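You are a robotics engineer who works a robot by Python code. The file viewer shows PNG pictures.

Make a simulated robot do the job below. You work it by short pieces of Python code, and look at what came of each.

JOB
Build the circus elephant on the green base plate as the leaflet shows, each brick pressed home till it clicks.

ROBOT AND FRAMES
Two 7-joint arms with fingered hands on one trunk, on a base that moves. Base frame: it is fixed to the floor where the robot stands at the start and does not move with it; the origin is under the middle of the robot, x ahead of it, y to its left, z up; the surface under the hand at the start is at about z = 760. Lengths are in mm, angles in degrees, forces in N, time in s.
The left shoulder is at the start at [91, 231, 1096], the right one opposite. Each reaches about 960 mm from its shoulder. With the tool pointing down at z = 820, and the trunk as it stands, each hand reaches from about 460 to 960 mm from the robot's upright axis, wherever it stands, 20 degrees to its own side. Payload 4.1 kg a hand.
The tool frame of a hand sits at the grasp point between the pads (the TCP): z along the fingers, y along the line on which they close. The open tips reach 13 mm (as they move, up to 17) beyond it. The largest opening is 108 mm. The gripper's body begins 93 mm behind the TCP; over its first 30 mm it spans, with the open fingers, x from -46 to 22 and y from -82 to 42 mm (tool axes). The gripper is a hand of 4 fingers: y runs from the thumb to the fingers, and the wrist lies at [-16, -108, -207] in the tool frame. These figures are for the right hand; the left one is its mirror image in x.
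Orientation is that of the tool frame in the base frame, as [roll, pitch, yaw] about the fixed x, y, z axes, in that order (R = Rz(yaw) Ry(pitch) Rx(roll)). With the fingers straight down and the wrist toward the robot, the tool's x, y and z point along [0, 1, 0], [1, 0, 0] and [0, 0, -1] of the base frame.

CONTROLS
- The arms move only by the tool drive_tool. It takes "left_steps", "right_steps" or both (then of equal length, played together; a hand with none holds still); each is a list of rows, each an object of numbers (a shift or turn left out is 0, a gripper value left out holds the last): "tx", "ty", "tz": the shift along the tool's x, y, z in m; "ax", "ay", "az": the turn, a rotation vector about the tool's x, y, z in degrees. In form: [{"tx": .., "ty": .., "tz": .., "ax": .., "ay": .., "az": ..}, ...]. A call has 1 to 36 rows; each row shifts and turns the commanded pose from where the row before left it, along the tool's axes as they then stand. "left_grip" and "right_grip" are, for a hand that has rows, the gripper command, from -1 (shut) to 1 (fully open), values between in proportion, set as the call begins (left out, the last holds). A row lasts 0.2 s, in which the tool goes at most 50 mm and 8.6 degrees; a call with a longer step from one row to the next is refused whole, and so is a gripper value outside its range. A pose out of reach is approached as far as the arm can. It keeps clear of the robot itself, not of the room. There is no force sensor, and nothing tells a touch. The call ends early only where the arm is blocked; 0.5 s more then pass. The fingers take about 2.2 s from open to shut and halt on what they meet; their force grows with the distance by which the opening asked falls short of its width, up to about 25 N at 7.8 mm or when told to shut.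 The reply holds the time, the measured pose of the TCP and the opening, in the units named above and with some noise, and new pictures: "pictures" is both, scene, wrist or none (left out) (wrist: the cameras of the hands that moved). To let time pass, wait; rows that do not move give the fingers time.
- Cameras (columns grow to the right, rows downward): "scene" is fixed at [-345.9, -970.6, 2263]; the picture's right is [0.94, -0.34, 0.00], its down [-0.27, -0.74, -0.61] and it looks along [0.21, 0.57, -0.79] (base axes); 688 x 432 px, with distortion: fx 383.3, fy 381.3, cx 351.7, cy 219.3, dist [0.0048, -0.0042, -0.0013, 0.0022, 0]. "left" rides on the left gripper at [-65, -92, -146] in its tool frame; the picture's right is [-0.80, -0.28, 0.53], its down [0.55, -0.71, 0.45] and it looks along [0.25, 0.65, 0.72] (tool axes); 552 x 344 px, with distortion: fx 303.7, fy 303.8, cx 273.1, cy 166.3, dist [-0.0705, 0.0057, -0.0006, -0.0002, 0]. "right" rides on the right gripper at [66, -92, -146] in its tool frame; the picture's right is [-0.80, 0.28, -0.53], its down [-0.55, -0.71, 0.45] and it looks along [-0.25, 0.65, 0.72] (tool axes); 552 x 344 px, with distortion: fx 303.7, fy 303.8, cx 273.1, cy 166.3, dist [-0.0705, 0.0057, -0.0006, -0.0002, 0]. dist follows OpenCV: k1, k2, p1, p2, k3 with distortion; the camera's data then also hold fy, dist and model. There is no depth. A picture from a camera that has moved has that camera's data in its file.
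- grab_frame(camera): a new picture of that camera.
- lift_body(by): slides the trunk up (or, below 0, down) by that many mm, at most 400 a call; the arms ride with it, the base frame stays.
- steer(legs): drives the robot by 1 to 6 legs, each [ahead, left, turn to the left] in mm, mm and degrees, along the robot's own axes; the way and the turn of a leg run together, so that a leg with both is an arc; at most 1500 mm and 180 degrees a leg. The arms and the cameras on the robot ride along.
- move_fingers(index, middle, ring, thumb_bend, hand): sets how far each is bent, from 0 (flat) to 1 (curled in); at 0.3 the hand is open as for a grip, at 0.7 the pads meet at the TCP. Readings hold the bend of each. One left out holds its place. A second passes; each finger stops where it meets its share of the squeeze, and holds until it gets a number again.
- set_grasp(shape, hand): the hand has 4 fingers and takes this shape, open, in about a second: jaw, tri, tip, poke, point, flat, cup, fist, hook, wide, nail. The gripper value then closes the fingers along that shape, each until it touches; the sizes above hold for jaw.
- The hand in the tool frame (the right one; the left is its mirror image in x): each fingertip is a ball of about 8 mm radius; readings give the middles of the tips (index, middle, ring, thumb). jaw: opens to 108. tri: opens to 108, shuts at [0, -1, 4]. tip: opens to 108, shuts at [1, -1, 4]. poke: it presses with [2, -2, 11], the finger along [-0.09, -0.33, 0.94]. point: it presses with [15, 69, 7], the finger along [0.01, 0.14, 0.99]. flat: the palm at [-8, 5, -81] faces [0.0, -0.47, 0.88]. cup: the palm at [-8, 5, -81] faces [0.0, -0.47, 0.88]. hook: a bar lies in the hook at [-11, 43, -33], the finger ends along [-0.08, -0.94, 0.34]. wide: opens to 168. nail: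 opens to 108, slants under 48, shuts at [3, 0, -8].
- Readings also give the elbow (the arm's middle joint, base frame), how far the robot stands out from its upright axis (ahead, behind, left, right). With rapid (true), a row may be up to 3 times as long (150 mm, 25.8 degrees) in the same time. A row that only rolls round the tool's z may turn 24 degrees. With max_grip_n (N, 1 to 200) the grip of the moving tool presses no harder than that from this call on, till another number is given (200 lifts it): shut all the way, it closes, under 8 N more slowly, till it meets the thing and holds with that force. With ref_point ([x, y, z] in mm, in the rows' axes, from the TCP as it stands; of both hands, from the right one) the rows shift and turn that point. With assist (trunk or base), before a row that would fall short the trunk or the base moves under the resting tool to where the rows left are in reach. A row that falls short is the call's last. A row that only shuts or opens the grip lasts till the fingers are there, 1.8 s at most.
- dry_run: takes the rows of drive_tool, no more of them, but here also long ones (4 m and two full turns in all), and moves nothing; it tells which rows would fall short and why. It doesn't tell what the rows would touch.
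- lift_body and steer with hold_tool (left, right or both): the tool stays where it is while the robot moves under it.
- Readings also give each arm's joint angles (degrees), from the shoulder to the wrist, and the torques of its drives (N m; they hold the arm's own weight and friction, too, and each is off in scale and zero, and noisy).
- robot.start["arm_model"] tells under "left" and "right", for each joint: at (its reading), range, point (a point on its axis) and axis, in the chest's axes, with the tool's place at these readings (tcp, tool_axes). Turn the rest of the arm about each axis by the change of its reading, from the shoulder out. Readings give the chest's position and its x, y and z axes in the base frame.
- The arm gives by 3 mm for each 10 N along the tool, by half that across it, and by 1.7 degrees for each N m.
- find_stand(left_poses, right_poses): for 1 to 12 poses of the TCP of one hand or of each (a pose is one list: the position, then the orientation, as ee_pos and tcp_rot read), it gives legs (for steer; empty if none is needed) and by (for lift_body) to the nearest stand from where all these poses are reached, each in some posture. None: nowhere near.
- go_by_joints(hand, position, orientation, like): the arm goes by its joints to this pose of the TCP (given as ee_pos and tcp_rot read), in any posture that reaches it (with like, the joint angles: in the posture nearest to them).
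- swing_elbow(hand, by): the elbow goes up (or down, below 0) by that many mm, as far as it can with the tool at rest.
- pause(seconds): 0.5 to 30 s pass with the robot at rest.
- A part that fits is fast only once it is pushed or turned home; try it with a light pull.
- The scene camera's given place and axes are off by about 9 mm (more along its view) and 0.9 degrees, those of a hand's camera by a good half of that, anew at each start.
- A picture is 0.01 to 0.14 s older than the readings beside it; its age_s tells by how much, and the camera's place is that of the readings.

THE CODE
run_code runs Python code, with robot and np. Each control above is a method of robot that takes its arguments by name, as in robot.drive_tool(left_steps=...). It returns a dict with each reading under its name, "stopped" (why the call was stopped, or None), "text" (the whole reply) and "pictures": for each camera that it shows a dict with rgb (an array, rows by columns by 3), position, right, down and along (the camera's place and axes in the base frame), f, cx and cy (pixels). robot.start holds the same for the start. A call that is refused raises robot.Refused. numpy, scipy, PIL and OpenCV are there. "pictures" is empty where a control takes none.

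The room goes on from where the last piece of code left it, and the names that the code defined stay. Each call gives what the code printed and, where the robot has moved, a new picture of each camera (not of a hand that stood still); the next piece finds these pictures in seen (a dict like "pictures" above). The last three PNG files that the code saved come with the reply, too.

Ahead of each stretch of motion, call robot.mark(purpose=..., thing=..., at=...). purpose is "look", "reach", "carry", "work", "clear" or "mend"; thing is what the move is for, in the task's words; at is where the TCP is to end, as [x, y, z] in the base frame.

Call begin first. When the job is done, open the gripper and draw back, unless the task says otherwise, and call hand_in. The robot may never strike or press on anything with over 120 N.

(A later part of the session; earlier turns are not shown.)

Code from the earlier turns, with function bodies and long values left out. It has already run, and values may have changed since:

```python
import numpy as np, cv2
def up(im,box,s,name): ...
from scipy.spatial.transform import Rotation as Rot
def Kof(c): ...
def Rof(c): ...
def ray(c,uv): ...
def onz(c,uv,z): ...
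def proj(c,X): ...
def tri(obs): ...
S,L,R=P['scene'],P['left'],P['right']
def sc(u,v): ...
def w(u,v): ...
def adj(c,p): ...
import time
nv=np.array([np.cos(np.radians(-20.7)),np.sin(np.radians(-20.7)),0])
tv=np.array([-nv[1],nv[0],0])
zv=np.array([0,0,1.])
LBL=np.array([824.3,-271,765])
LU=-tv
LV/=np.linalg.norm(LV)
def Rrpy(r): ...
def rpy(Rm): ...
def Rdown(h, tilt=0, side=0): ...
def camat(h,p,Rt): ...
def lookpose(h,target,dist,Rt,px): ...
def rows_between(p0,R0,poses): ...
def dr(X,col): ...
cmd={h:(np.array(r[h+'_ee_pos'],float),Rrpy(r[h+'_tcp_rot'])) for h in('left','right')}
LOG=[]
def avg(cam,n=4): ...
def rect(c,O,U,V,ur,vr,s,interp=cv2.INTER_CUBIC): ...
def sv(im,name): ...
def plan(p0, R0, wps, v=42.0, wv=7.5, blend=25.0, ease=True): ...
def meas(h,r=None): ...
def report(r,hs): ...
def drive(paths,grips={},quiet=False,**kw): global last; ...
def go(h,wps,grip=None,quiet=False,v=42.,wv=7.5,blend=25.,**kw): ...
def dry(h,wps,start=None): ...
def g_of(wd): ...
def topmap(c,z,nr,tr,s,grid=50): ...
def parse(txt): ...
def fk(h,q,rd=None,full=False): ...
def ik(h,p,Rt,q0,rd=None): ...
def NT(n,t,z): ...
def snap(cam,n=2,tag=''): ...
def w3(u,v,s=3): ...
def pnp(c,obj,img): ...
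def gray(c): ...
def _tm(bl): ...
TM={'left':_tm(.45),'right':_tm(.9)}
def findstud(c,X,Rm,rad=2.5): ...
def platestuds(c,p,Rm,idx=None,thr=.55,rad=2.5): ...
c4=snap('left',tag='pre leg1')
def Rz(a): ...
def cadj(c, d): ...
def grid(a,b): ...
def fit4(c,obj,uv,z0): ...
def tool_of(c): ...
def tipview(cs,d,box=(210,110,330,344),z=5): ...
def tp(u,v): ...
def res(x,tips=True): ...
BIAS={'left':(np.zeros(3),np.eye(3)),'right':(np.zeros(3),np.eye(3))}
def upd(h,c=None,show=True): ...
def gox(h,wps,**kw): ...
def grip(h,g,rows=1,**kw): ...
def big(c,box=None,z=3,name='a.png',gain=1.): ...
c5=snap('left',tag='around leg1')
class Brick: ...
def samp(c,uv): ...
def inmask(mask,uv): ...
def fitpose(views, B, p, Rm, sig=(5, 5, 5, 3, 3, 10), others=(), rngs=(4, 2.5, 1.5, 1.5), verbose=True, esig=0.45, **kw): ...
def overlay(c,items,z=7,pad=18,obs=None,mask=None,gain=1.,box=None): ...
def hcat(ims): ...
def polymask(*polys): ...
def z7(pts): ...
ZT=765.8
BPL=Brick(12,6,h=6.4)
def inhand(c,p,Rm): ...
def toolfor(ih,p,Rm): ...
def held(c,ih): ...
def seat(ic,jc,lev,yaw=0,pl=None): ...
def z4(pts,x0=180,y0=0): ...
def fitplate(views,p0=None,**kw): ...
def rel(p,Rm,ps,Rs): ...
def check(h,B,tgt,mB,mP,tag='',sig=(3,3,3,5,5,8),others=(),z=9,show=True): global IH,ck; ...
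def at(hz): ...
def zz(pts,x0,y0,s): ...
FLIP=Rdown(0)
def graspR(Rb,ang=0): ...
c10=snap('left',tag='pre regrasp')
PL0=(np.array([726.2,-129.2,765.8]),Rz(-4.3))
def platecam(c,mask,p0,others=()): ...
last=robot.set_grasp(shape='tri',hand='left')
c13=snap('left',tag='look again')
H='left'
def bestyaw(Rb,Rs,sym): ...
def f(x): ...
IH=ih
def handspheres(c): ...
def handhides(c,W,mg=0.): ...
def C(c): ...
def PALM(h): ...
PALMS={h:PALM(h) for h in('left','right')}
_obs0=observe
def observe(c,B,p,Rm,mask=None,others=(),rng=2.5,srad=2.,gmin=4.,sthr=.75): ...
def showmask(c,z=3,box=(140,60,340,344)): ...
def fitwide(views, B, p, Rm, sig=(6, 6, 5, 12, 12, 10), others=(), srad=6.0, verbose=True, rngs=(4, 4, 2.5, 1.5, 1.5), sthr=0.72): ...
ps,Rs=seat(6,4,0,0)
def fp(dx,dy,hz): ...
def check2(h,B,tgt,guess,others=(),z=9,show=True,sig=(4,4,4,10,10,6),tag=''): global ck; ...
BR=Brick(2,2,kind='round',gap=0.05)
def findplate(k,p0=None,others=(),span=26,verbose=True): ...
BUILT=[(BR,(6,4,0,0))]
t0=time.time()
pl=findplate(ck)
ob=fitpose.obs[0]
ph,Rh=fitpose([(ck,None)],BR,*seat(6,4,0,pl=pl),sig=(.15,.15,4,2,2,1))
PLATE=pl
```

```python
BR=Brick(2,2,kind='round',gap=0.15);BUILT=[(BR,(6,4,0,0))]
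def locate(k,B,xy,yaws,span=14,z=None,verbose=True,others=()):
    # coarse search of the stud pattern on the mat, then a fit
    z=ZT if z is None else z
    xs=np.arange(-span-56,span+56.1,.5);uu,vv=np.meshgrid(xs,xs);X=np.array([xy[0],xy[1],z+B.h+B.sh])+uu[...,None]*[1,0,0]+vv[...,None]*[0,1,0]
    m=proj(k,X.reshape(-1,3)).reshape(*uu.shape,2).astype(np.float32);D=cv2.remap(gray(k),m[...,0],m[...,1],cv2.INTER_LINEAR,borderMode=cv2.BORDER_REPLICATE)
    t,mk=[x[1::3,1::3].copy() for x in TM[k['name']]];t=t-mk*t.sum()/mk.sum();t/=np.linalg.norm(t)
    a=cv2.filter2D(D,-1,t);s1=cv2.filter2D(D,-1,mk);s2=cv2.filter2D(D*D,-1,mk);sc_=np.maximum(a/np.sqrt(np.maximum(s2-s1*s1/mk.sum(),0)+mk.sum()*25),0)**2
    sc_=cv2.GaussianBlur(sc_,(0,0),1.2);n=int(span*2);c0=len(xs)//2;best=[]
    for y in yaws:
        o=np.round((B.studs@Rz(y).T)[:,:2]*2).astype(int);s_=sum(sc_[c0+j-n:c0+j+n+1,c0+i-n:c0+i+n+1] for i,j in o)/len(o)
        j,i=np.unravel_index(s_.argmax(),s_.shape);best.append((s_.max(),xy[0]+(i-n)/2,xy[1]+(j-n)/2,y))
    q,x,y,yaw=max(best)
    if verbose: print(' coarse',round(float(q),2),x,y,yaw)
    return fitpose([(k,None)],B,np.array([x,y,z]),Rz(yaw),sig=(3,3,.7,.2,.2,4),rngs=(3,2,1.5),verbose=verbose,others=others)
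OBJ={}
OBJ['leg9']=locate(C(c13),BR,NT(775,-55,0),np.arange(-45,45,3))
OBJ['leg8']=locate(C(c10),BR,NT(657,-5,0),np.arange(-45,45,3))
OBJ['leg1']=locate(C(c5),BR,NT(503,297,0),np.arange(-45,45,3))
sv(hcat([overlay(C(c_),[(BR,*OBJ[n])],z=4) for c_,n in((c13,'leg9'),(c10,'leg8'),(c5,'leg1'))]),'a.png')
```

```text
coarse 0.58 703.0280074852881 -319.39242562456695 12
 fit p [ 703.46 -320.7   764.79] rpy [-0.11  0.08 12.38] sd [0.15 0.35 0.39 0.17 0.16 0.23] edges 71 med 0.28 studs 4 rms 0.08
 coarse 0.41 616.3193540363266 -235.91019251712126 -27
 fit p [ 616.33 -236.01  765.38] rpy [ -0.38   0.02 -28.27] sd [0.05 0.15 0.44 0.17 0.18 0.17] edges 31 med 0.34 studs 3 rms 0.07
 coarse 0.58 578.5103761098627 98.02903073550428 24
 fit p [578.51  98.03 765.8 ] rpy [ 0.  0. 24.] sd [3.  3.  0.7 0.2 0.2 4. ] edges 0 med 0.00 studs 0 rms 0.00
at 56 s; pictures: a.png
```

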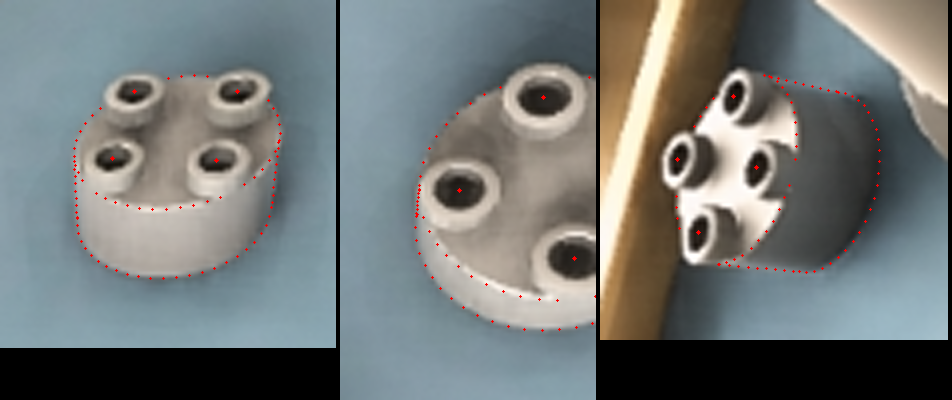

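```python
BIAS['left']=(np.array([0.,2.,0.7]),BIAS['left'][1])
def gpose(G,p,Rm):
    # G: ang (pinch heading in the brick), pt (point of the brick between the pads), at (where that point lies in the tool), tilt
    Rg=Rm@Rz(G['ang'])@FLIP@Rot.from_euler('x',-G.get('tilt',0),degrees=True).as_matrix()@Rot.from_euler('y',G.get('side',0),degrees=True).as_matrix()
    return p+Rm@np.array(G['pt'],float)-Rg@np.array(G['at'],float),Rg
def approach(h,name,B,G,thing,via=(),hov=30,z=5,v=40,shape=None,others=()):
    global ck
    pg,Rg=gpose(G,*OBJ[name]);robot.mark(purpose='reach',thing=thing,at=pg.tolist())
    gox(h,list(via)+[(pg+zv*hov,Rg)],grip=None if shape else g_of(G['open']),v=v,blend=25)
    if shape:
        global last
        last=robot.set_grasp(shape=shape,hand=h)
    c=snap(h,tag='pre '+name);upd(h,c);k=C(c);ck=k
    p0,R0=OBJ[name];y0=rpy(R0)[2]
    OBJ[name]=locate(k,B,p0,y0+np.arange(-8,8.1,2),span=8,others=others)
    print('  moved from guess',OBJ[name][0]-p0,round(rpy(OBJ[name][1])[2]-y0,1))
    sv(overlay(k,[(B,*OBJ[name])],z=z,obs=fitpose.obs[0],pad=25),'a.png')
def grasp(h,name,B,G,z=6,slow=False,others=()):
    global IH,ck
    pg,Rg=gpose(G,*OBJ[name])
    gox(h,[(pg+zv*17,Rg),(pg,Rg)],grip=g_of(G['open']),v=5 if slow else 11,blend=4)
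    grip(h,g_of(G['close']),max_grip_n=G['force'])
    c=snap(h,tag='held '+name);b=BIAS[h];upd(h,c);BIAS[h]=((BIAS[h][0]+b[0])/2,BIAS[h][1]);k=C(c);ck=k
    p,Rm=fitwide([(k,None)],B,*OBJ[name],sig=(4,4,.8,4,4,8),srad=4,others=others);IH=inhand(c,p,Rm)
    print('  in hand',IH[0],rpy(IH[1]),'brick moved',p-OBJ[name][0],np.degrees(Rot.from_matrix(Rm@OBJ[name][1].T).as_rotvec()))
    sv(overlay(k,[(B,p,Rm)],z=z,obs=fitpose.obs[0],gain=1.2),'b.png')
GR=dict(ang=0,pt=(0,0,12.5),at=(-.5,1.6,3.8),open=42,close=18,force=8)
approach('left','leg8',BR,GR,'grey round brick (leg 2)',via=[(NT(690,60,835),Rdown(-15))])
```

```text
left t=57.0 pos [ 614.1 -236.1  811.6] rot [-179.9, 0.4, 61.8] err [-1.11  0.62  0.62] aerr [0.18, -0.13, 0.05] w 42.2 q [90.2, 43.9, -87.3, 109.1, -125.0, 68.5, -92.6] stopped None
 true left [ 613.34 -234.66  811.48] [-179.94    0.38   61.98] bias [-1.87  2.06  0.51] [ 0.18 -0.18  0.23]
 coarse 0.55 615.8314681229391 -236.00760841318169 -28.270494451131253
 fit p [ 615.94 -235.87  765.95] rpy [  0.04  -0.13 -27.93] sd [0.31 0.06 0.46 0.19 0.18 0.26] edges 44 med 0.24 studs 3 rms 0.06
  moved from guess [-0.39  0.14  0.57] 0.3
at 57 s; pictures: scene, left, a.png
```

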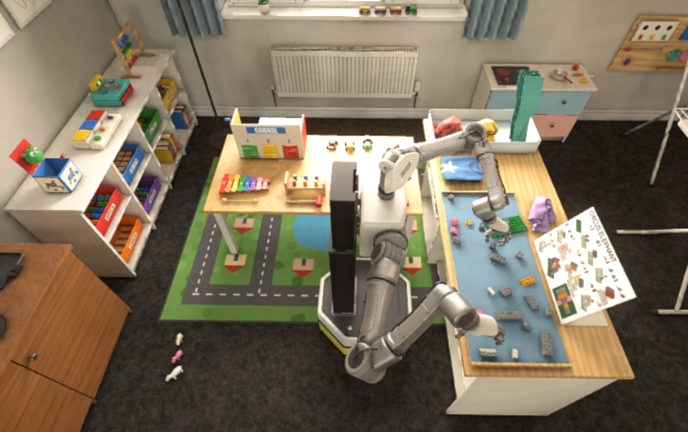

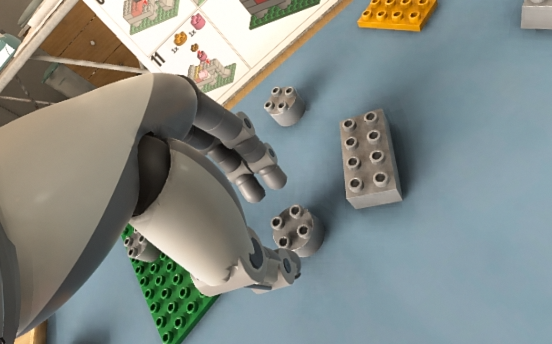

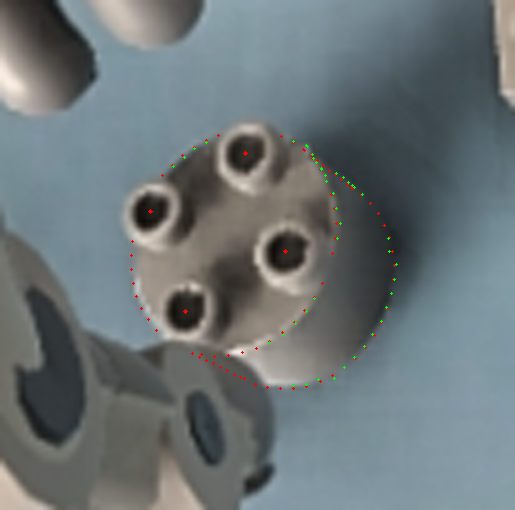

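```python
cpre8=LOG[-1]
grasp('left','leg8',BR,GR)
```

```text
left t=58.3 pos [ 616.3 -235.3  781.1] rot [-179.7, 0.0, 62.0] err [-0.3   1.43 -0.63] aerr [0.35, 0.22, 0.16] w 42.2 q [87.9, 42.3, -88.7, 107.7, -128.1, 67.7, -91.7] stopped None
 grip left 59.7 w 20.0 [[-10.3, 17.9, 3.4], [10.1, 14.9, 2.5], [26.4, -7.6, -62.2], [0.5, -18.2, 3.3]] None
 true left [ 617.39 -234.17  782.63] [-179.97   -0.07   62.15] bias [0.79 2.56 0.9 ] [ 0.28 -0.05  0.31]
 fit p [ 619.13 -236.67  765.89] rpy [ -0.59  -0.72 -33.92] sd [0.56 0.08 0.77 0.4  1.14 1.21] edges 30 med 0.16 studs 1 rms 0.05
  in hand [-1.43  2.71 16.74] [179.34   0.76  96.06] brick moved [ 3.19 -0.81 -0.06] [-0.85 -0.18 -5.99]
at 60 s; pictures: scene, left, b.png
```

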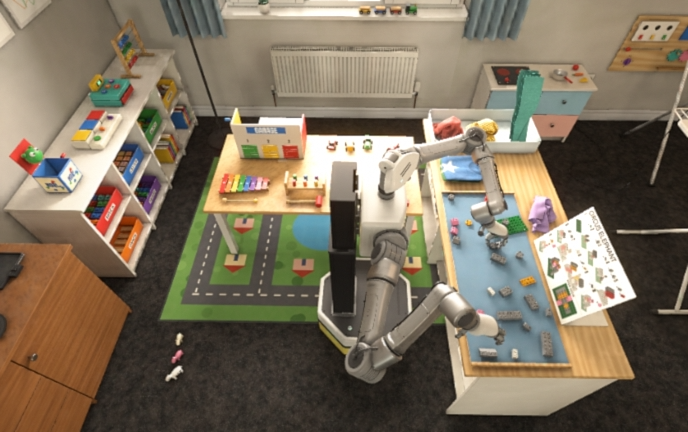

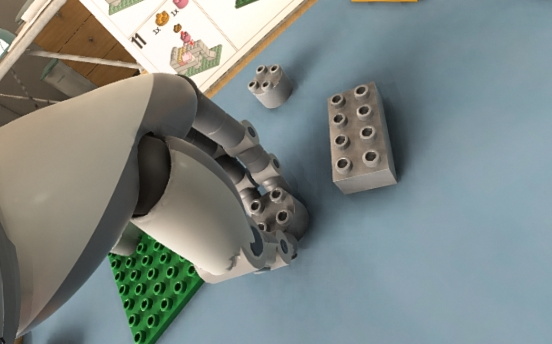

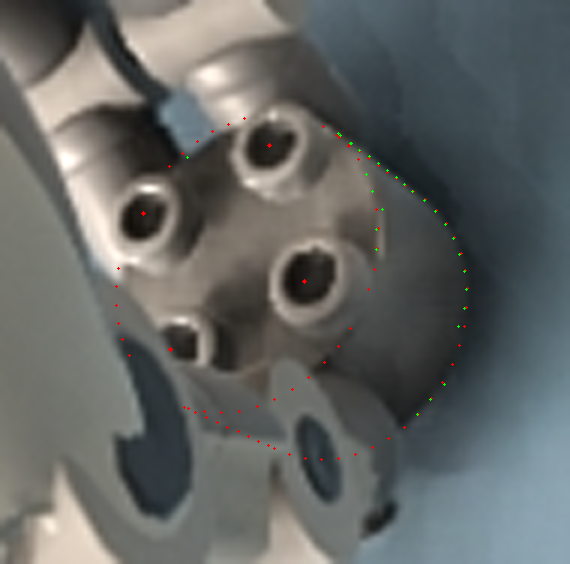

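```python
def observe(c,B,p,Rm,mask=None,others=(),rng=2.5,srad=2.,gmin=4.,sthr=.8):
    m=PALMS[c['name']] if mask is None else (mask|PALMS[c['name']])
    eo,so=_obs0(c,B,p,Rm,m,others,rng,srad,gmin,max(sthr,.8) if B is not BPL else .72)
    for cc in [c]+c.get('also',[]):
        cc=dict(cc,position=c['position'])
        if eo is not None and len(eo[0]):
            ok=~handhides(cc,eo[0]@Rm.T+p,-0.5);eo=tuple(x[ok] for x in eo)
        if len(so[0]):
            ok=~handhides(cc,so[0]@Rm.T+p,-3.5 if B is not BPL else 1.5);so=(so[0][ok],so[1][ok])
    return eo,so
p,Rm=fitwide([(ck,None)],BR,*OBJ['leg8'],sig=(4,4,.8,4,4,8),srad=4);IH=inhand(LOG[-1],p,Rm);print(IH[0],rpy(IH[1]))
def built(pl=None): return [(B,*seat(*t,pl=pl)) for B,t in BUILT]
def look_held(h,B,tgt,z=7,sig=(4,4,4,6,6,8),update=True,wide=False):
    global IH,ck,PLATE,ps,Rs
    c=snap(h,tag='hover');b=BIAS[h];upd(h,c);k=C(c);ck=k
    if not update: BIAS[h]=b
    ph,Rh=fitwide([(k,None)],B,*held(c,IH),sig=sig,others=built(),srad=4.5);ob=fitpose.obs[0]
    pl=fitplate([(k,None)],others=built()+[(B,ph,Rh)])
    if len(fitpose.obs[0][1][0])<12: pl=findplate(k,others=[(B,ph,Rh)])
    ih=inhand(c,ph,Rh);print('  in hand',ih[0],rpy(ih[1]),'w',last[h+'_width'],last[h+'_fingertips']);d=rel(ph,Rh,*seat(*tgt,pl=pl))
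    IH=ih
    if update: PLATE=pl;ps,Rs=seat(*tgt)
    sv(overlay(k,[(B,ph,Rh),(B,*seat(*tgt,pl=pl))],z=z,obs=ob,gain=1.2),'a.png');return d
def carry(h,B,tgt,thing,clear=32,hov=9,via=(),v=32,**kw):
    global H,ps,Rs
    H=h;ps,Rs=seat(*tgt);pt,Rt=toolfor(IH,ps+zv*hov,Rs);p0,R0=cmd[h];p0=p0+BIAS[h][0];R0=BIAS[h][1]@R0
    robot.mark(purpose='carry',thing=thing,at=toolfor(IH,ps,Rs)[0].tolist())
    zt=max(pt[2]+12,p0[2]+clear)
    gox(h,[(np.r_[p0[:2],max(p0[2]+clear,zt-25)],R0)]+list(via)+[(np.r_[pt[:2],zt],Rt),(pt,Rt)],v=v,blend=12)
    return look_held(h,B,tgt,**kw)
carry('left',BR,(6,2,0,0),'grey round brick (leg 2)',clear=40)
```

```text
fit p [ 618.69 -236.53  766.15] rpy [ -0.18  -0.57 -31.58] sd [0.49 0.08 0.53 0.36 0.46 0.25] edges 33 med 0.23 studs 3 rms 0.10
[-1.5   2.26 16.48] [179.75   0.61  93.72]
left t=61.8 pos [ 741.5 -166.3  798.1] rot [-179.6, -0.4, 88.3] err [1.26 2.62 0.71] aerr [0.39, -0.17, -0.27] w 20.0 q [87.2, 47.9, -88.2, 93.7, -122.4, 72.5, -88.1] stopped None
 true left [ 740.91 -165.79  798.94] [-179.65   -0.35   88.32] bias [0.66 3.13 1.55] [ 0.33 -0.21 -0.24]
 fit p [ 742.42 -168.33  783.31] rpy [ 1.93  1.03 -5.79] sd [0.38 0.17 0.5  0.27 0.41 0.24] edges 35 med 0.12 studs 3 rms 0.05
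 fit p [ 743.81 -151.17  766.94] rpy [ 0.1  -0.13 -4.89] sd [0.04 0.04 0.07 0.08 0.06 0.02] edges 158 med 0.15 studs 28 rms 0.11
  in hand [-2.58  1.69 15.61] [-178.39   -0.65   94.12] w 20.0 [[-8.5, 18.0, 5.0], [10.1, 14.9, 2.5], [27.0, -5.6, -66.1], [0.5, -18.2, 3.3]]
  off seat [ 0.12 -1.18  9.99] turn [ 1.84  1.14 -0.92]
at 62 s; pictures: scene, left, a.png
```

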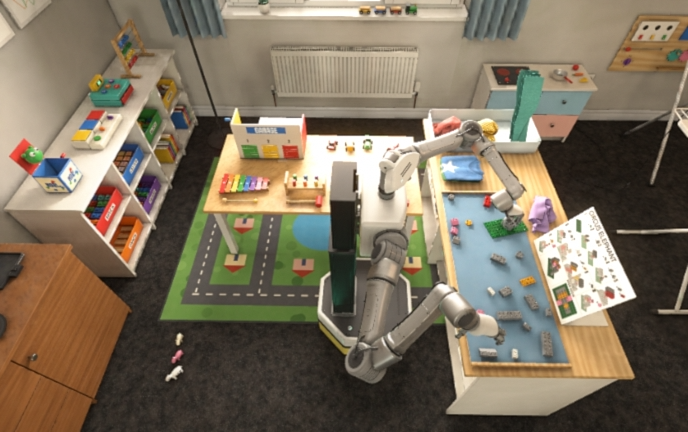

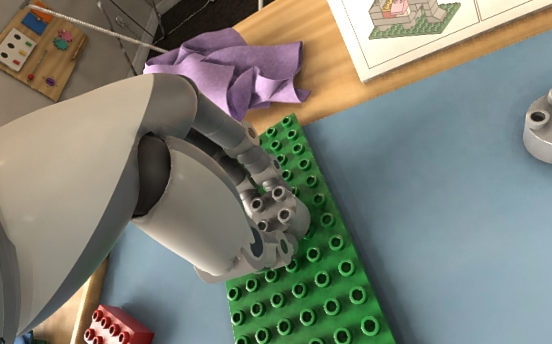

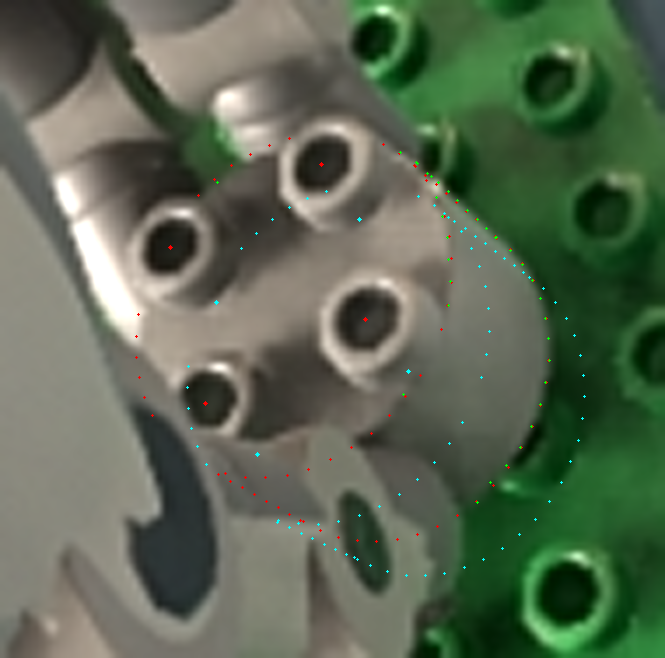

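```python
def lower(hs): return drive({H:[at(x) for x in hs]})
lower([8,6.5,5,3.6,2.6])
look_held(H,BR,(6,2,0,0),update=False)
```

```text
left t=63.5 pos [ 739.  -164.8  792.6] rot [179.2, 1.7, 89.6] err [-0.94  2.42  2.73] aerr [0.19, -0.34, 0.13] w 18.1 q [86.2, 48.5, -88.2, 95.2, -124.7, 71.8, -84.5] stopped None
 true left [ 740.42 -163.85  792.46] [179.27   1.56  89.57] bias [0.48 3.37 2.58] [ 0.33 -0.28  0.1 ]
 fit p [ 741.84 -166.09  775.19] rpy [ 7.98 -1.79 -4.65] sd [0.56 0.2  0.66 0.29 0.63 0.25] edges 34 med 0.13 studs 3 rms 0.05
 fit p [ 743.43 -149.91  766.01] rpy [ 0.21 -0.05 -4.5 ] sd [0.05 0.04 0.07 0.08 0.06 0.02] edges 156 med 0.16 studs 25 rms 0.17
  in hand [-1.76  1.22 17.34] [-170.51    0.94   94.27] w 18.1 [[-10.2, 19.1, 5.2], [9.5, 15.4, 3.6], [26.9, -7.4, -65.1], [1.7, -19.7, 3.4]]
  off seat [-0.31 -0.22  2.84] turn [ 7.77 -1.74 -0.02]
at 63 s; pictures: scene, left, a.png
```

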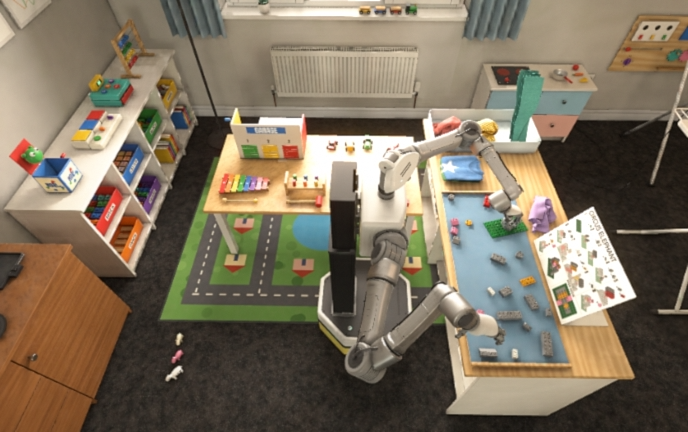

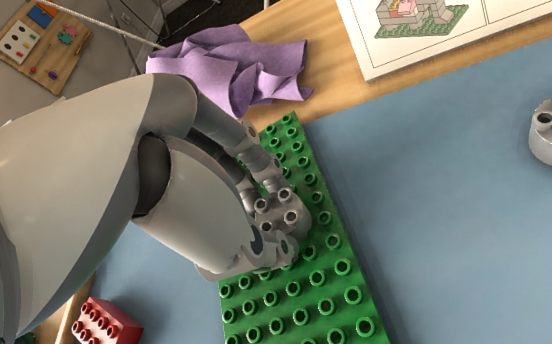

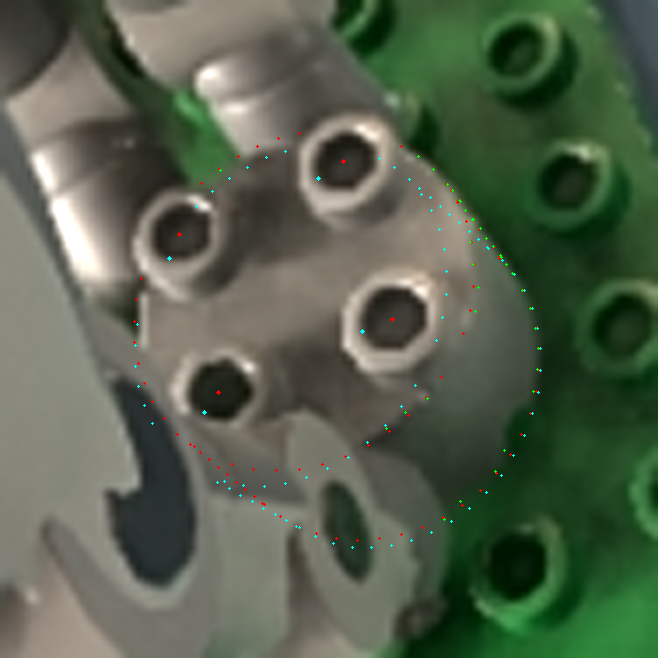

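```python
def fpose(h,FT,Rp,dx,dy,hz):
    p=ps+Rs@np.array([dx,dy,hz])-Rp@FT;return p-BIAS[h][0],BIAS[h][1].T@Rp
def sitting(h,B,tgt,guess=(0,0,0,0,0,0),sig=(1,1,3,9,9,3),z=7,update=True,name='a.png'):
    global ck,PLATE,ps,Rs
    c=snap(h,tag='sit');b=BIAS[h];upd(h,c);k=C(c);ck=k;defl=BIAS[h][0]-b[0]
    if not update: BIAS[h]=b
    oth=built()+[(B,*seat(*tgt))];pl=fitplate([(k,None)],others=oth)
    if len(fitpose.obs[0][1][0])<12: pl=findplate(k,others=[(B,*seat(*tgt))])
    p,Rm=seat(*tgt,pl=pl);oth=[(b_,*seat(*t,pl=pl)) for b_,t in BUILT if t!=tgt]
    ph,Rh=fitwide([(k,None)],B,p+Rm@np.array(guess[:3],float),Rm@Rot.from_rotvec(np.radians(guess[3:])).as_matrix(),sig=sig,others=oth,srad=5.5)
    d=rel(ph,Rh,p,Rm);pt,Rt=tool_of(c);ft=np.array(last[h+'_fingertips'])
    print('  tips on seat',[t for t,f in zip(((ft@Rt.T+pt-p)@Rm).round(1).tolist(),ft) if f[2]>-30],'give',defl,'tq',last[h+'_joint torques'])
    if update: PLATE=pl;ps,Rs=seat(*tgt)
    if name: sv(overlay(k,[(B,ph,Rh),(B,p,Rm)],z=z,obs=fitpose.obs[0],gain=1.2),name)
    return d
def letgo(h,w_,rows=3,up=0.5):
    p0,R0=cmd[h];drive({h:[(p0+zv*up*min(1,(i+1)/2),R0) for i in range(rows)]},{h:g_of(w_)},quiet=True)
FT2=np.array([0.,27.3,3.9])
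letgo(H,38)
Rp=Rs@FLIP;p0,R0=cmd[H];hv=fpose(H,FT2,Rp,0,-1,40)
robot.mark(purpose='work',thing='press grey round brick (leg 2) home',at=fpose(H,FT2,Rp,0,0,28.5)[0].tolist())
go(H,[(np.r_[p0[:2],hv[0][2]],hv[1]),hv],v=16,blend=6)
d=sitting(H,BR,(6,2,0,0),(0,0,3,7,0,0))
```

```text
left t=66.4 pos [ 714.1 -168.5  816.2] rot [179.9, 0.0, 85.2] err [-0.28  0.49  0.6 ] aerr [0.24, -0.18, -0.15] w 34.6 q [88.8, 49.8, -87.7, 99.9, -122.4, 73.6, -87.0] stopped None
 true left [ 714.95 -168.26  815.86] [179.76   0.02  85.12] bias [0.57 0.73 0.26] [ 0.2  -0.32 -0.23]
 fit p [ 744.26 -152.15  765.53] rpy [ 0.15 -0.14 -4.6 ] sd [0.05 0.04 0.08 0.08 0.06 0.02] edges 219 med 0.22 studs 28 rms 0.09
 fit p [ 742.76 -168.4   774.97] rpy [ 7.92 -2.38 -5.06] sd [0.39 0.19 0.64 0.33 0.53 0.4 ] edges 57 med 0.10 studs 2 rms 0.04
  off seat [-0.16 -0.29  3.08] turn [ 7.77 -2.27 -0.3 ]
  tips on seat [[-1.1, -12.5, 38.8], [-0.5, 7.8, 39.7], [-56.0, -0.3, 40.2]] give [-0.09 -2.39 -1.29] tq [16.26, 2.35, 9.65, -1.68, 0.02, -0.21, -0.27]
at 66 s; pictures: scene, left, a.png
```

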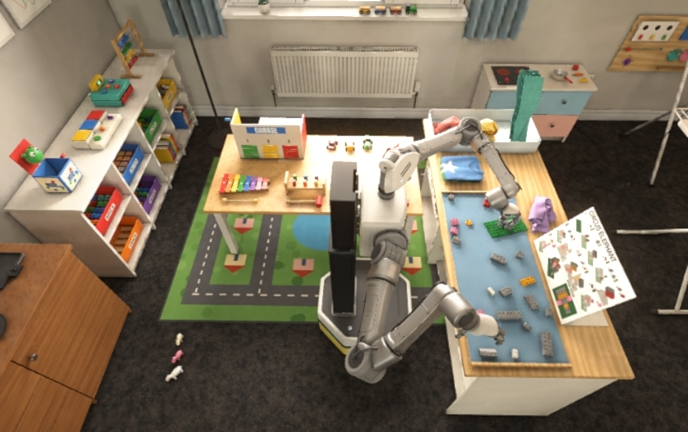

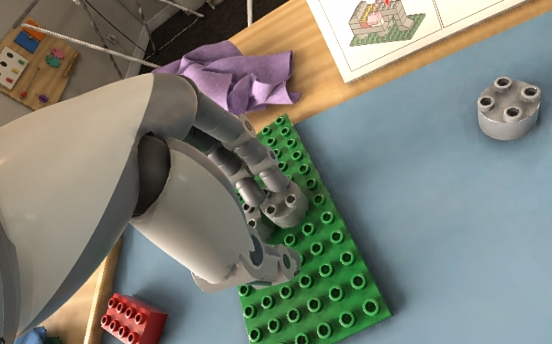

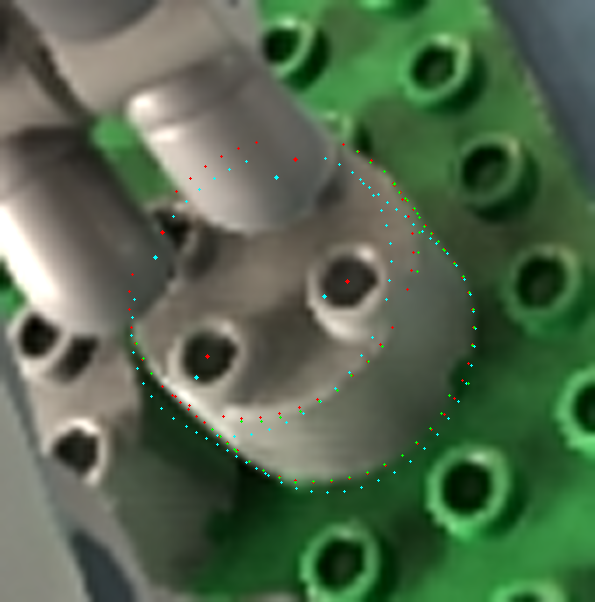

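```python
drive({H:[fpose(H,FT2,Rp,*x) for x in((-.5,-2,36),(-.5,-1.7,33),(0,-1,30),(0,-.5,27),(0,-.5,24.5),(0,-.5,23),(0,-.5,23))]})
d=sitting(H,BR,(6,2,0,0),update=False,sig=(.3,.3,3,5,5,2))
```

```text
left t=67.9 pos [ 716.  -166.2  803.7] rot [179.4, 0.0, 85.3] err [0.93 0.88 5.23] aerr [0.06, -0.78, -0.04] w 36.8 q [87.7, 49.2, -88.2, 99.5, -123.9, 73.1, -86.2] stopped None
 true left [ 716.33 -166.19  804.67] [179.32  -0.06  85.45] bias [1.26 0.9  6.21] [ 0.11 -0.87  0.1 ]
 fit p [ 744.22 -150.97  765.49] rpy [ 0.22 -0.14 -4.47] sd [0.05 0.04 0.07 0.07 0.05 0.02] edges 209 med 0.14 studs 29 rms 0.10
 fit p [ 743.14 -167.13  772.03] rpy [-0.59 -1.09 -3.07] sd [0.26 0.13 0.48 0.48 0.59 0.76] edges 52 med 0.11 studs 1 rms 0.01
  off seat [ 0.19 -0.16  0.2 ] turn [-0.8  -0.96  1.4 ]
  tips on seat [[-1.7, -10.1, 29.2], [-2.0, 7.6, 30.3], [-54.7, 0.6, 28.8]] give [0.69 0.16 5.95] tq [10.64, 2.51, 5.85, -0.52, 0.64, -0.21, -0.26]
at 68 s; pictures: scene, left, a.png
```

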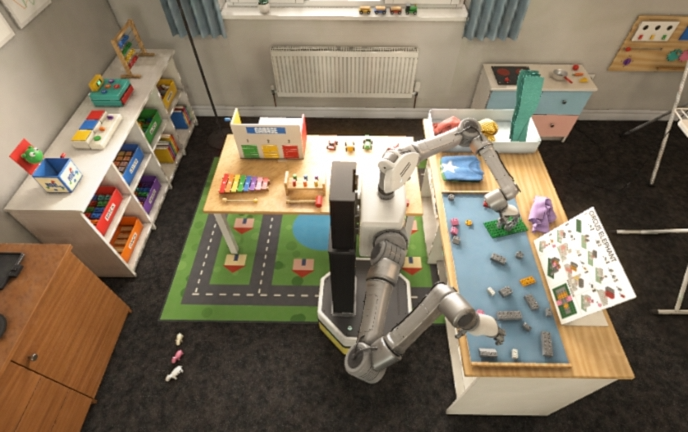

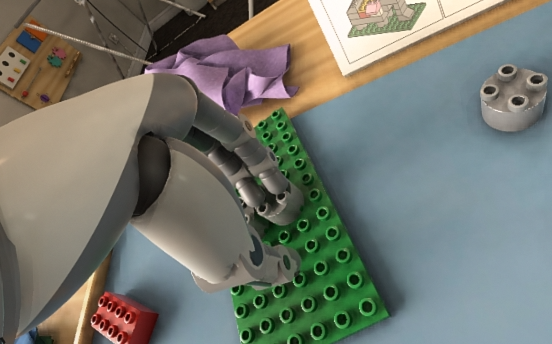

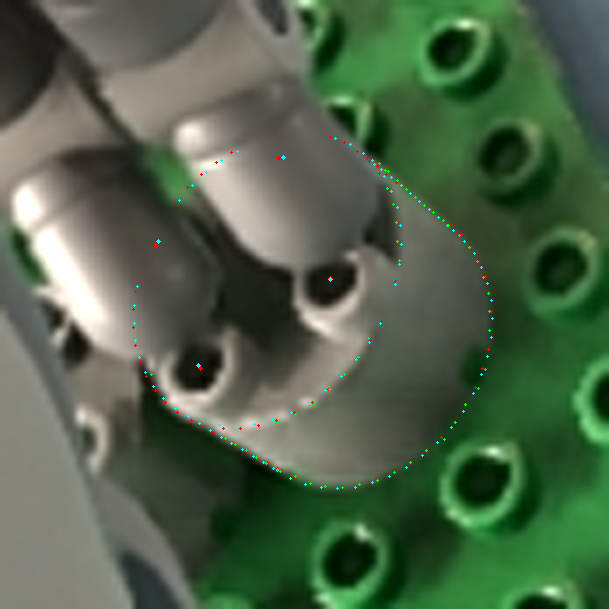

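```python
BUILT.append((BR,(6,2,0,0)))
def liftoff(h,dz=22):
    p0,R0=cmd[h];b,Bb=BIAS[h]
    return [(p0+b+zv*dz,Bb@R0)]
def approach(h,name,B,G,thing,via=(),hov=30,z=5,v=40,shape=None,others=(),pre=0,span=8):
    global ck,last
    pg,Rg=gpose(G,*OBJ[name]);robot.mark(purpose='reach',thing=thing,at=pg.tolist())
    b,Bb=BIAS[h];p0,R0=cmd[h];pa=[]
    if pre: pa=[(p0+zv*pre*f,R0) for f in(.35,1.)];p0=pa[-1][0]
    pa+=plan(p0,R0,[(np.array(p)-b,Bb.T@Rm) for p,Rm in list(via)+[(pg+zv*hov,Rg)]],v=v,blend=20)
    drive({h:pa},{h:None if shape else g_of(G['open'])})
    if shape: last=robot.set_grasp(shape=shape,hand=h)
    c=snap(h,tag='pre '+name);upd(h,c);k=C(c);ck=k
    p0,R0=OBJ[name];y0=rpy(R0)[2]
    OBJ[name]=locate(k,B,p0,y0+np.arange(-8,8.1,2),span=span,others=others)
    dd=OBJ[name][0]-p0;print('  moved from guess',dd,round(rpy(OBJ[name][1])[2]-y0,1))
    sv(overlay(k,[(B,*OBJ[name])],z=z,obs=fitpose.obs[0],pad=25),'a.png');return np.linalg.norm(dd[:2])
GR=dict(ang=0,pt=(0,0,12.5),at=(0.2,1.6,3.8),open=42,close=18,force=8)
e=approach('left','leg9',BR,GR,'grey round brick (leg 3)',pre=18,via=[(np.array([712,-210,835.]),Rdown(0))])
if e<3 and len(fitpose.obs[0][1][0])>=3: grasp('left','leg9',BR,GR)
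```

```text
left t=70.0 pos [ 699.4 -320.1  809.5] rot [-179.8, -0.1, 102.7] err [-1.98  1.83 -1.33] aerr [0.38, -0.15, 0.08] w 40.9 q [92.4, 22.8, -85.5, 71.3, -118.4, 86.4, -76.3] stopped None
 true left [ 701.19 -319.14  810.29] [-179.93   -0.2   102.79] bias [-0.19  2.8  -0.54] [ 0.5  -0.26  0.18]
 coarse 0.6 705.4613776154603 -318.19720144501855 14.381982121879446
 fit p [ 705.05 -318.43  766.33] rpy [ 0.   -0.06 12.59] sd [0.22 0.22 0.43 0.18 0.18 0.23] edges 45 med 0.15 studs 4 rms 0.06
  moved from guess [1.59 2.27 1.54] 0.2
left t=71.1 pos [ 702.8 -320.8  783.3] rot [-179.9, 0.0, 102.7] err [-0.91  0.97  0.13] aerr [0.46, -0.1, 0.28] w 40.9 q [90.5, 21.5, -86.6, 69.8, -119.9, 84.4, -75.8] stopped None
 grip left 72.4 w 19.5 [[-9.4, 17.0, 4.6], [10.1, 17.8, 3.5], [27.0, -7.5, -62.2], [1.1, -17.9, 3.4]] None
 true left [ 703.39 -319.81  784.02] [-179.94   -0.2   102.81] bias [-0.32  1.96  0.86] [ 0.67 -0.1   0.39]
 fit p [ 705.2  -319.    766.74] rpy [-0.34  0.94 13.07] sd [0.43 0.36 0.59 0.33 0.5  0.24] edges 28 med 0.11 studs 3 rms 0.02
  in hand [ 0.33  1.97 17.29] [179.46  -0.88  89.75] brick moved [ 0.15 -0.58  0.41] [-0.55  0.9   0.48]
at 72 s; pictures: scene, left, a.png, b.png
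```

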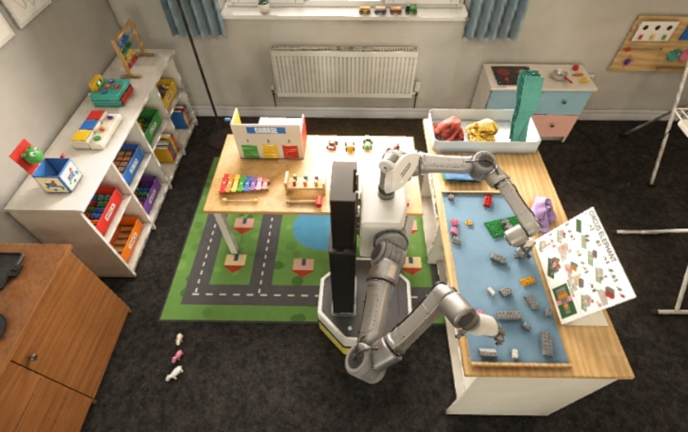

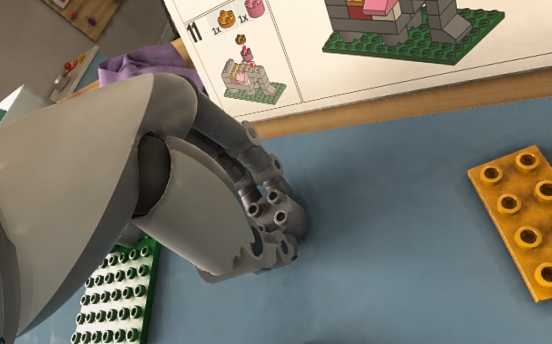

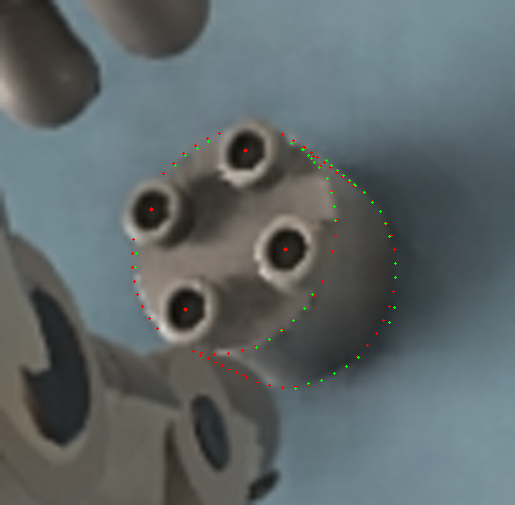

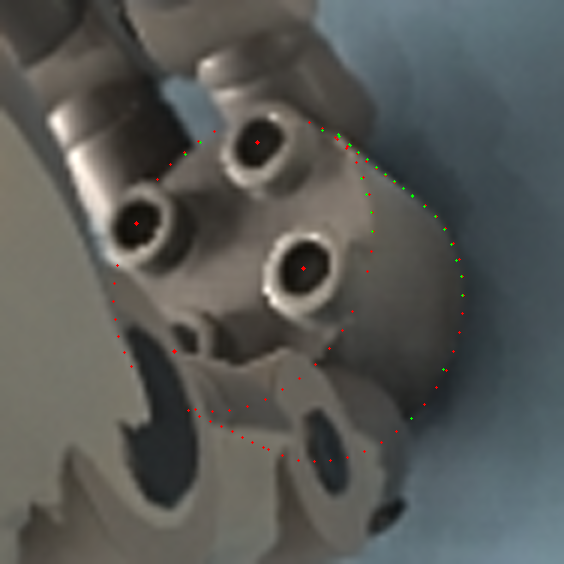

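```python
cpre9=LOG[-2]
carry('left',BR,(2,4,0,0),'grey round brick (leg 3)',clear=45)
def seated(k,idx=None,pl=None):
    out=[]
    for i,(B,t) in enumerate(BUILT):
        if idx is not None and i not in idx and i-len(BUILT) not in idx: continue
        oth=[(b_,*seat(*t2,pl=pl)) for j,(b_,t2) in enumerate(BUILT) if j!=i]
        p,Rm=fitpose([(k,None)],B,*seat(*t,pl=pl),sig=(.15,.15,3,2,2,.5),others=oth,verbose=False,rngs=(3,2,1.5));p0,R0=seat(*t,pl=pl)
        print('   brick',t,'dz %.2f +- %.2f'%((p-p0)[2],fitpose.sd[2]),'tilt',np.degrees(Rot.from_matrix(R0.T@Rm).as_rotvec())[:2],'studs',len(fitpose.obs[0][1][0]),'edges',0 if fitpose.obs[0][0] is None else len(fitpose.obs[0][0][0]))
seated(ck)
sv(rect(C(cpre9),LBL,LU,LV,(0,240),(0,100),5,cv2.INTER_LANCZOS4),'b.png')
```

```text
left t=75.1 pos [ 679.1 -131.6  797.4] rot [179.0, -0.1, 85.0] err [-0.57  2.2  -0.5 ] aerr [0.08, -0.03, 0.25] w 19.0 q [88.1, 53.4, -90.6, 110.2, -126.6, 75.1, -79.6] stopped None
 true left [ 679.06 -131.18  798.06] [178.95  -0.31  84.9 ] bias [-0.61  2.63  0.16] [ 0.28 -0.1   0.15]
 fit p [ 681.61 -131.25  781.21] rpy [ 1.15  0.01 -5.76] sd [0.44 0.16 0.52 0.28 0.43 0.24] edges 31 med 0.11 studs 3 rms 0.02
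 fit p [ 746.15 -151.95  766.64] rpy [ 0.04 -0.01 -4.42] sd [0.09 0.02 0.09 0.07 0.04 0.02] edges 305 med 0.17 studs 36 rms 0.09
  in hand [ 0.06  2.23 16.89] [-179.17   -1.06   90.66] w 19.0 [[-9.4, 17.0, 4.6], [10.4, 16.2, 4.4], [27.1, -6.1, -68.5], [-0.3, -18.1, 3.2]]
  off seat [-1.94 -0.33  8.17] turn [ 1.11  0.01 -1.34]
   brick (6, 4, 0, 0) dz -0.58 +- 0.48 tilt [-1.03 -0.24] studs 0 edges 16
   brick (6, 2, 0, 0) dz -0.07 +- 0.15 tilt [-0.36 -0.2 ] studs 4 edges 66
at 75 s; pictures: scene, left, a.png, b.png
```

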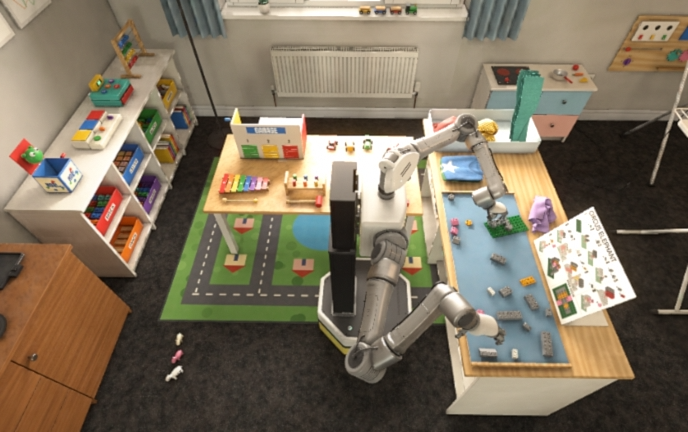

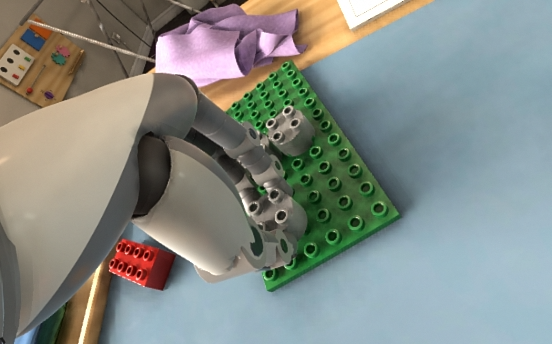

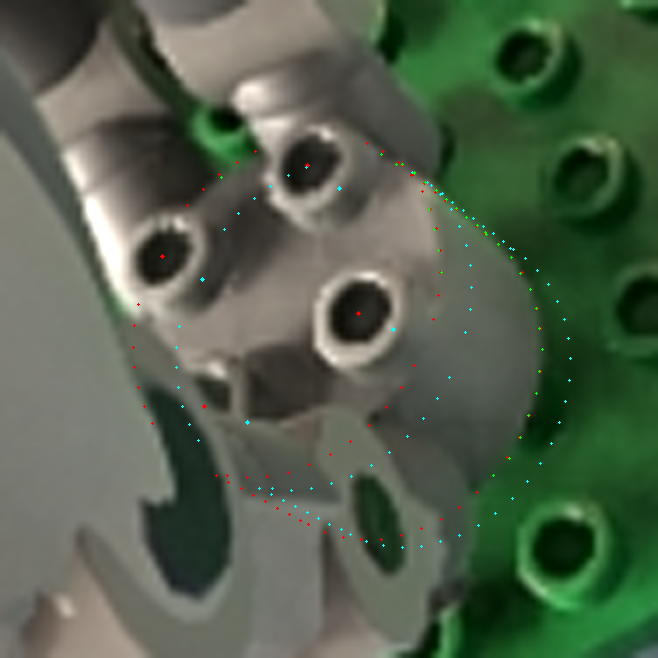

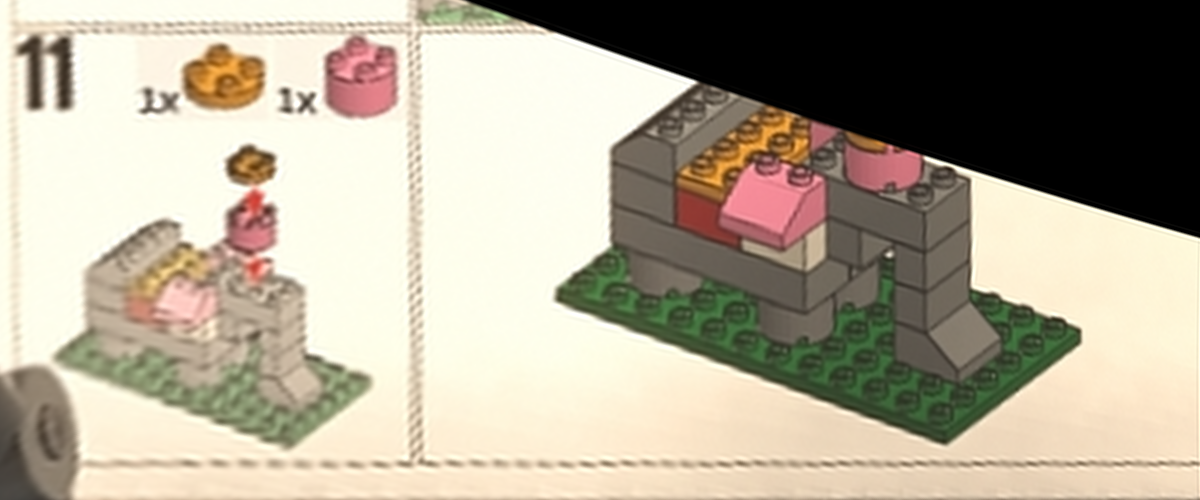

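```python
def set_round(tgt,thing):
    global Rp
    lower([7.5,6.3,5,3.9,3.0])
    d,a=look_held(H,BR,tgt,update=False,z=5)
    if np.linalg.norm(d[:2])>1.6 or d[2]>4.2: print('NOT ON STUDS');return False
    letgo(H,38)
    Rp=Rs@FLIP;p0,R0=cmd[H];hv=fpose(H,FT2,Rp,0,0,40)
    robot.mark(purpose='work',thing='press '+thing+' home',at=fpose(H,FT2,Rp,0,0,28.5)[0].tolist())
    go(H,[(np.r_[p0[:2],hv[0][2]],hv[1]),hv],v=16,blend=6)
    return sitting(H,BR,tgt,(0,0,3,a[0],a[1],0),z=5,name='b.png')
d=set_round((2,4,0,0),'grey round brick (leg 3)')
```

```text
left t=76.6 pos [ 682.3 -133.   793.9] rot [178.9, 0.9, 85.8] err [0.66 0.35 1.17] aerr [0.19, -0.13, -0.29] w 18.3 q [87.3, 53.4, -90.5, 109.9, -127.5, 74.7, -78.3] stopped None
 true left [ 682.74 -130.95  794.47] [178.67   0.8   86.09] bias [1.1  2.4  1.74] [ 0.27 -0.37  0.  ]
 fit p [ 685.75 -130.61  776.46] rpy [ 3.04 -1.01 -4.72] sd [0.5  0.18 0.58 0.28 0.49 0.25] edges 35 med 0.16 studs 3 rms 0.06
 fit p [ 747.76 -151.55  767.26] rpy [-0.01 -0.05 -4.35] sd [0.09 0.02 0.09 0.07 0.04 0.02] edges 306 med 0.19 studs 36 rms 0.10
  in hand [ 0.79  2.56 18.07] [-176.17   -0.33   90.82] w 18.3 [[-11.1, 17.2, 5.6], [10.4, 17.1, 4.3], [27.1, -6.1, -68.5], [1.5, -17.8, 3.1]]
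  off seat [0.59 0.17 2.86] turn [ 3.06 -0.98 -0.35]
left t=79.4 pos [ 656.  -130.6  816.1] rot [-179.7, 0.4, 85.3] err [-0.95  1.02 -0.67] aerr [-0.13, 0.25, -0.13] w 36.6 q [89.6, 54.3, -89.2, 113.7, -123.8, 77.7, -78.0] stopped None
 true left [ 656.27 -130.41  818.02] [-179.92    0.21   85.63] bias [-0.68  1.21  1.25] [0.04 0.01 0.2 ]
 fit p [ 746.32 -152.    767.48] rpy [-0.01 -0.04 -4.24] sd [0.14 0.02 0.16 0.08 0.05 0.02] edges 282 med 0.20 studs 37 rms 0.10
 fit p [ 683.74 -131.55  777.27] rpy [ 2.05 -2.4  -4.53] sd [0.39 0.19 0.65 0.34 0.48 0.41] edges 59 med 0.09 studs 2 rms 0.04
  off seat [ 0.09 -0.24  3.44] turn [ 2.05 -2.36 -0.24]
  tips on seat [[-0.2, -11.2, 40.3], [-0.6, 9.4, 40.2], [-54.6, 0.9, 41.6]] give [-0.07 -1.42  1.09] tq [14.1, 3.32, 10.08, -0.69, 0.05, -0.27, -0.27]
at 79 s; pictures: scene, left, a.png, b.png
```

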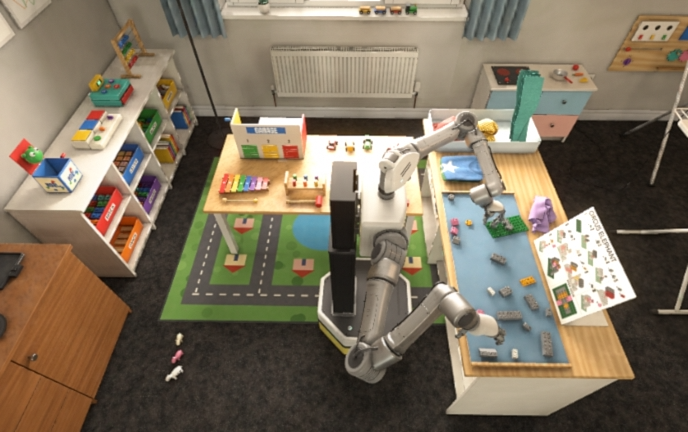

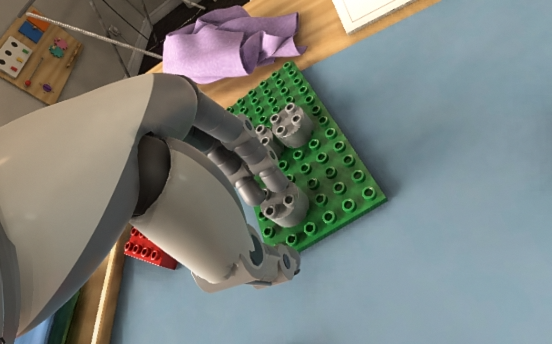

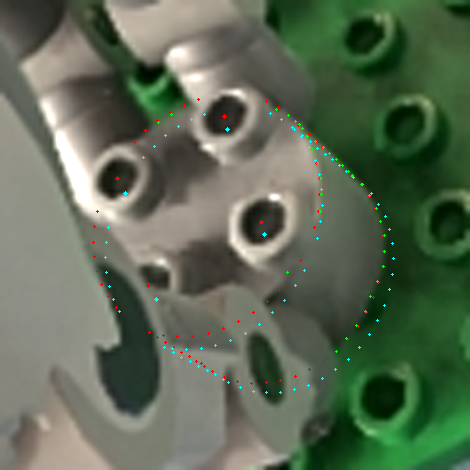

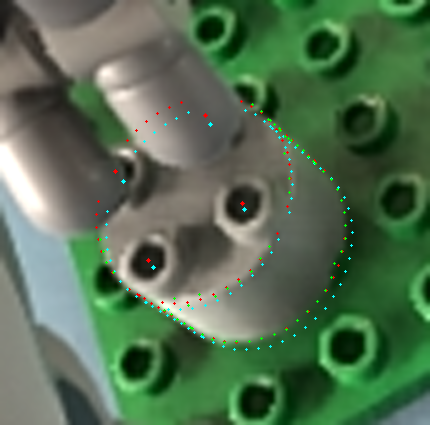

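```python
def press_round(tgt,dxy=(0,0)):
    x,y=dxy
    drive({H:[fpose(H,FT2,Rp,*q) for q in((x,y,36),(x,y,33),(x*.6,y*.6,30),(0,0,27),(0,0,24.5),(0,0,23),(0,0,23))]})
    return sitting(H,BR,tgt,update=False,sig=(.3,.3,3,5,5,2),z=5)
d=press_round((2,4,0,0),(-.5,-.5))
NTm=np.array([nv,tv,zv])
for nm,a,b in(('rim near top-in',(186,284),None),):pass
k5=C(c5);k4=C(c4)
print('rim base line',onz(k4,[w3(890,75),w3(583,908)],ZT)@NTm.T, onz(k5,[(211,33),(133,330)],ZT)@NTm.T)
print('rim far top corner',tri([(k4,w3(877,55)),(k5,(206,24)),(C(L),w(778,434))])[0]@NTm.T)
print(OBJ['leg1'][0]@NTm.T)
sv(hcat([big(c4,(170,0,320,320),3,None),big(c5,(100,0,250,344),3,None)]),'b.png')
```

```text
left t=80.9 pos [ 657.4 -129.7  803.8] rot [179.5, -0.1, 85.5] err [0.29 0.71 4.32] aerr [0.06, -0.48, 0.12] w 37.1 q [88.6, 53.3, -90.0, 113.4, -125.8, 77.8, -77.0] stopped None
 true left [ 657.13 -129.38  804.65] [179.34  -0.25  85.63] bias [0.02 1.04 5.17] [ 0.2  -0.65  0.25]
 fit p [ 746.54 -151.82  765.7 ] rpy [ 0.04 -0.12 -4.26] sd [0.14 0.02 0.14 0.07 0.05 0.02] edges 278 med 0.19 studs 35 rms 0.09
 fit p [ 684.03 -131.37  772.97] rpy [ 0.7  -0.38 -4.26] sd [0.26 0.14 0.49 0.59 0.67 2.  ] edges 52 med 0.08 studs 0 rms 0.00
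  off seat [ 0.16 -0.24  0.99] turn [ 0.65 -0.26  0.  ]
  tips on seat [[-1.6, -10.1, 28.9], [-0.6, 10.3, 29.8], [-53.9, 1.8, 29.8]] give [ 0.69 -0.17  3.92] tq [9.7, 1.18, 6.15, -0.52, 0.69, -0.78, -0.34]
rim base line [[840.12 336.13 765.8 ]
 [464.5  329.31 765.8 ]] [[833.19 334.2  765.8 ]
 [484.86 329.72 765.8 ]]
rim far top corner [845.75 341.11 773.72]
[506.51 296.19 765.8 ]
at 81 s; pictures: scene, left, a.png, b.png
```

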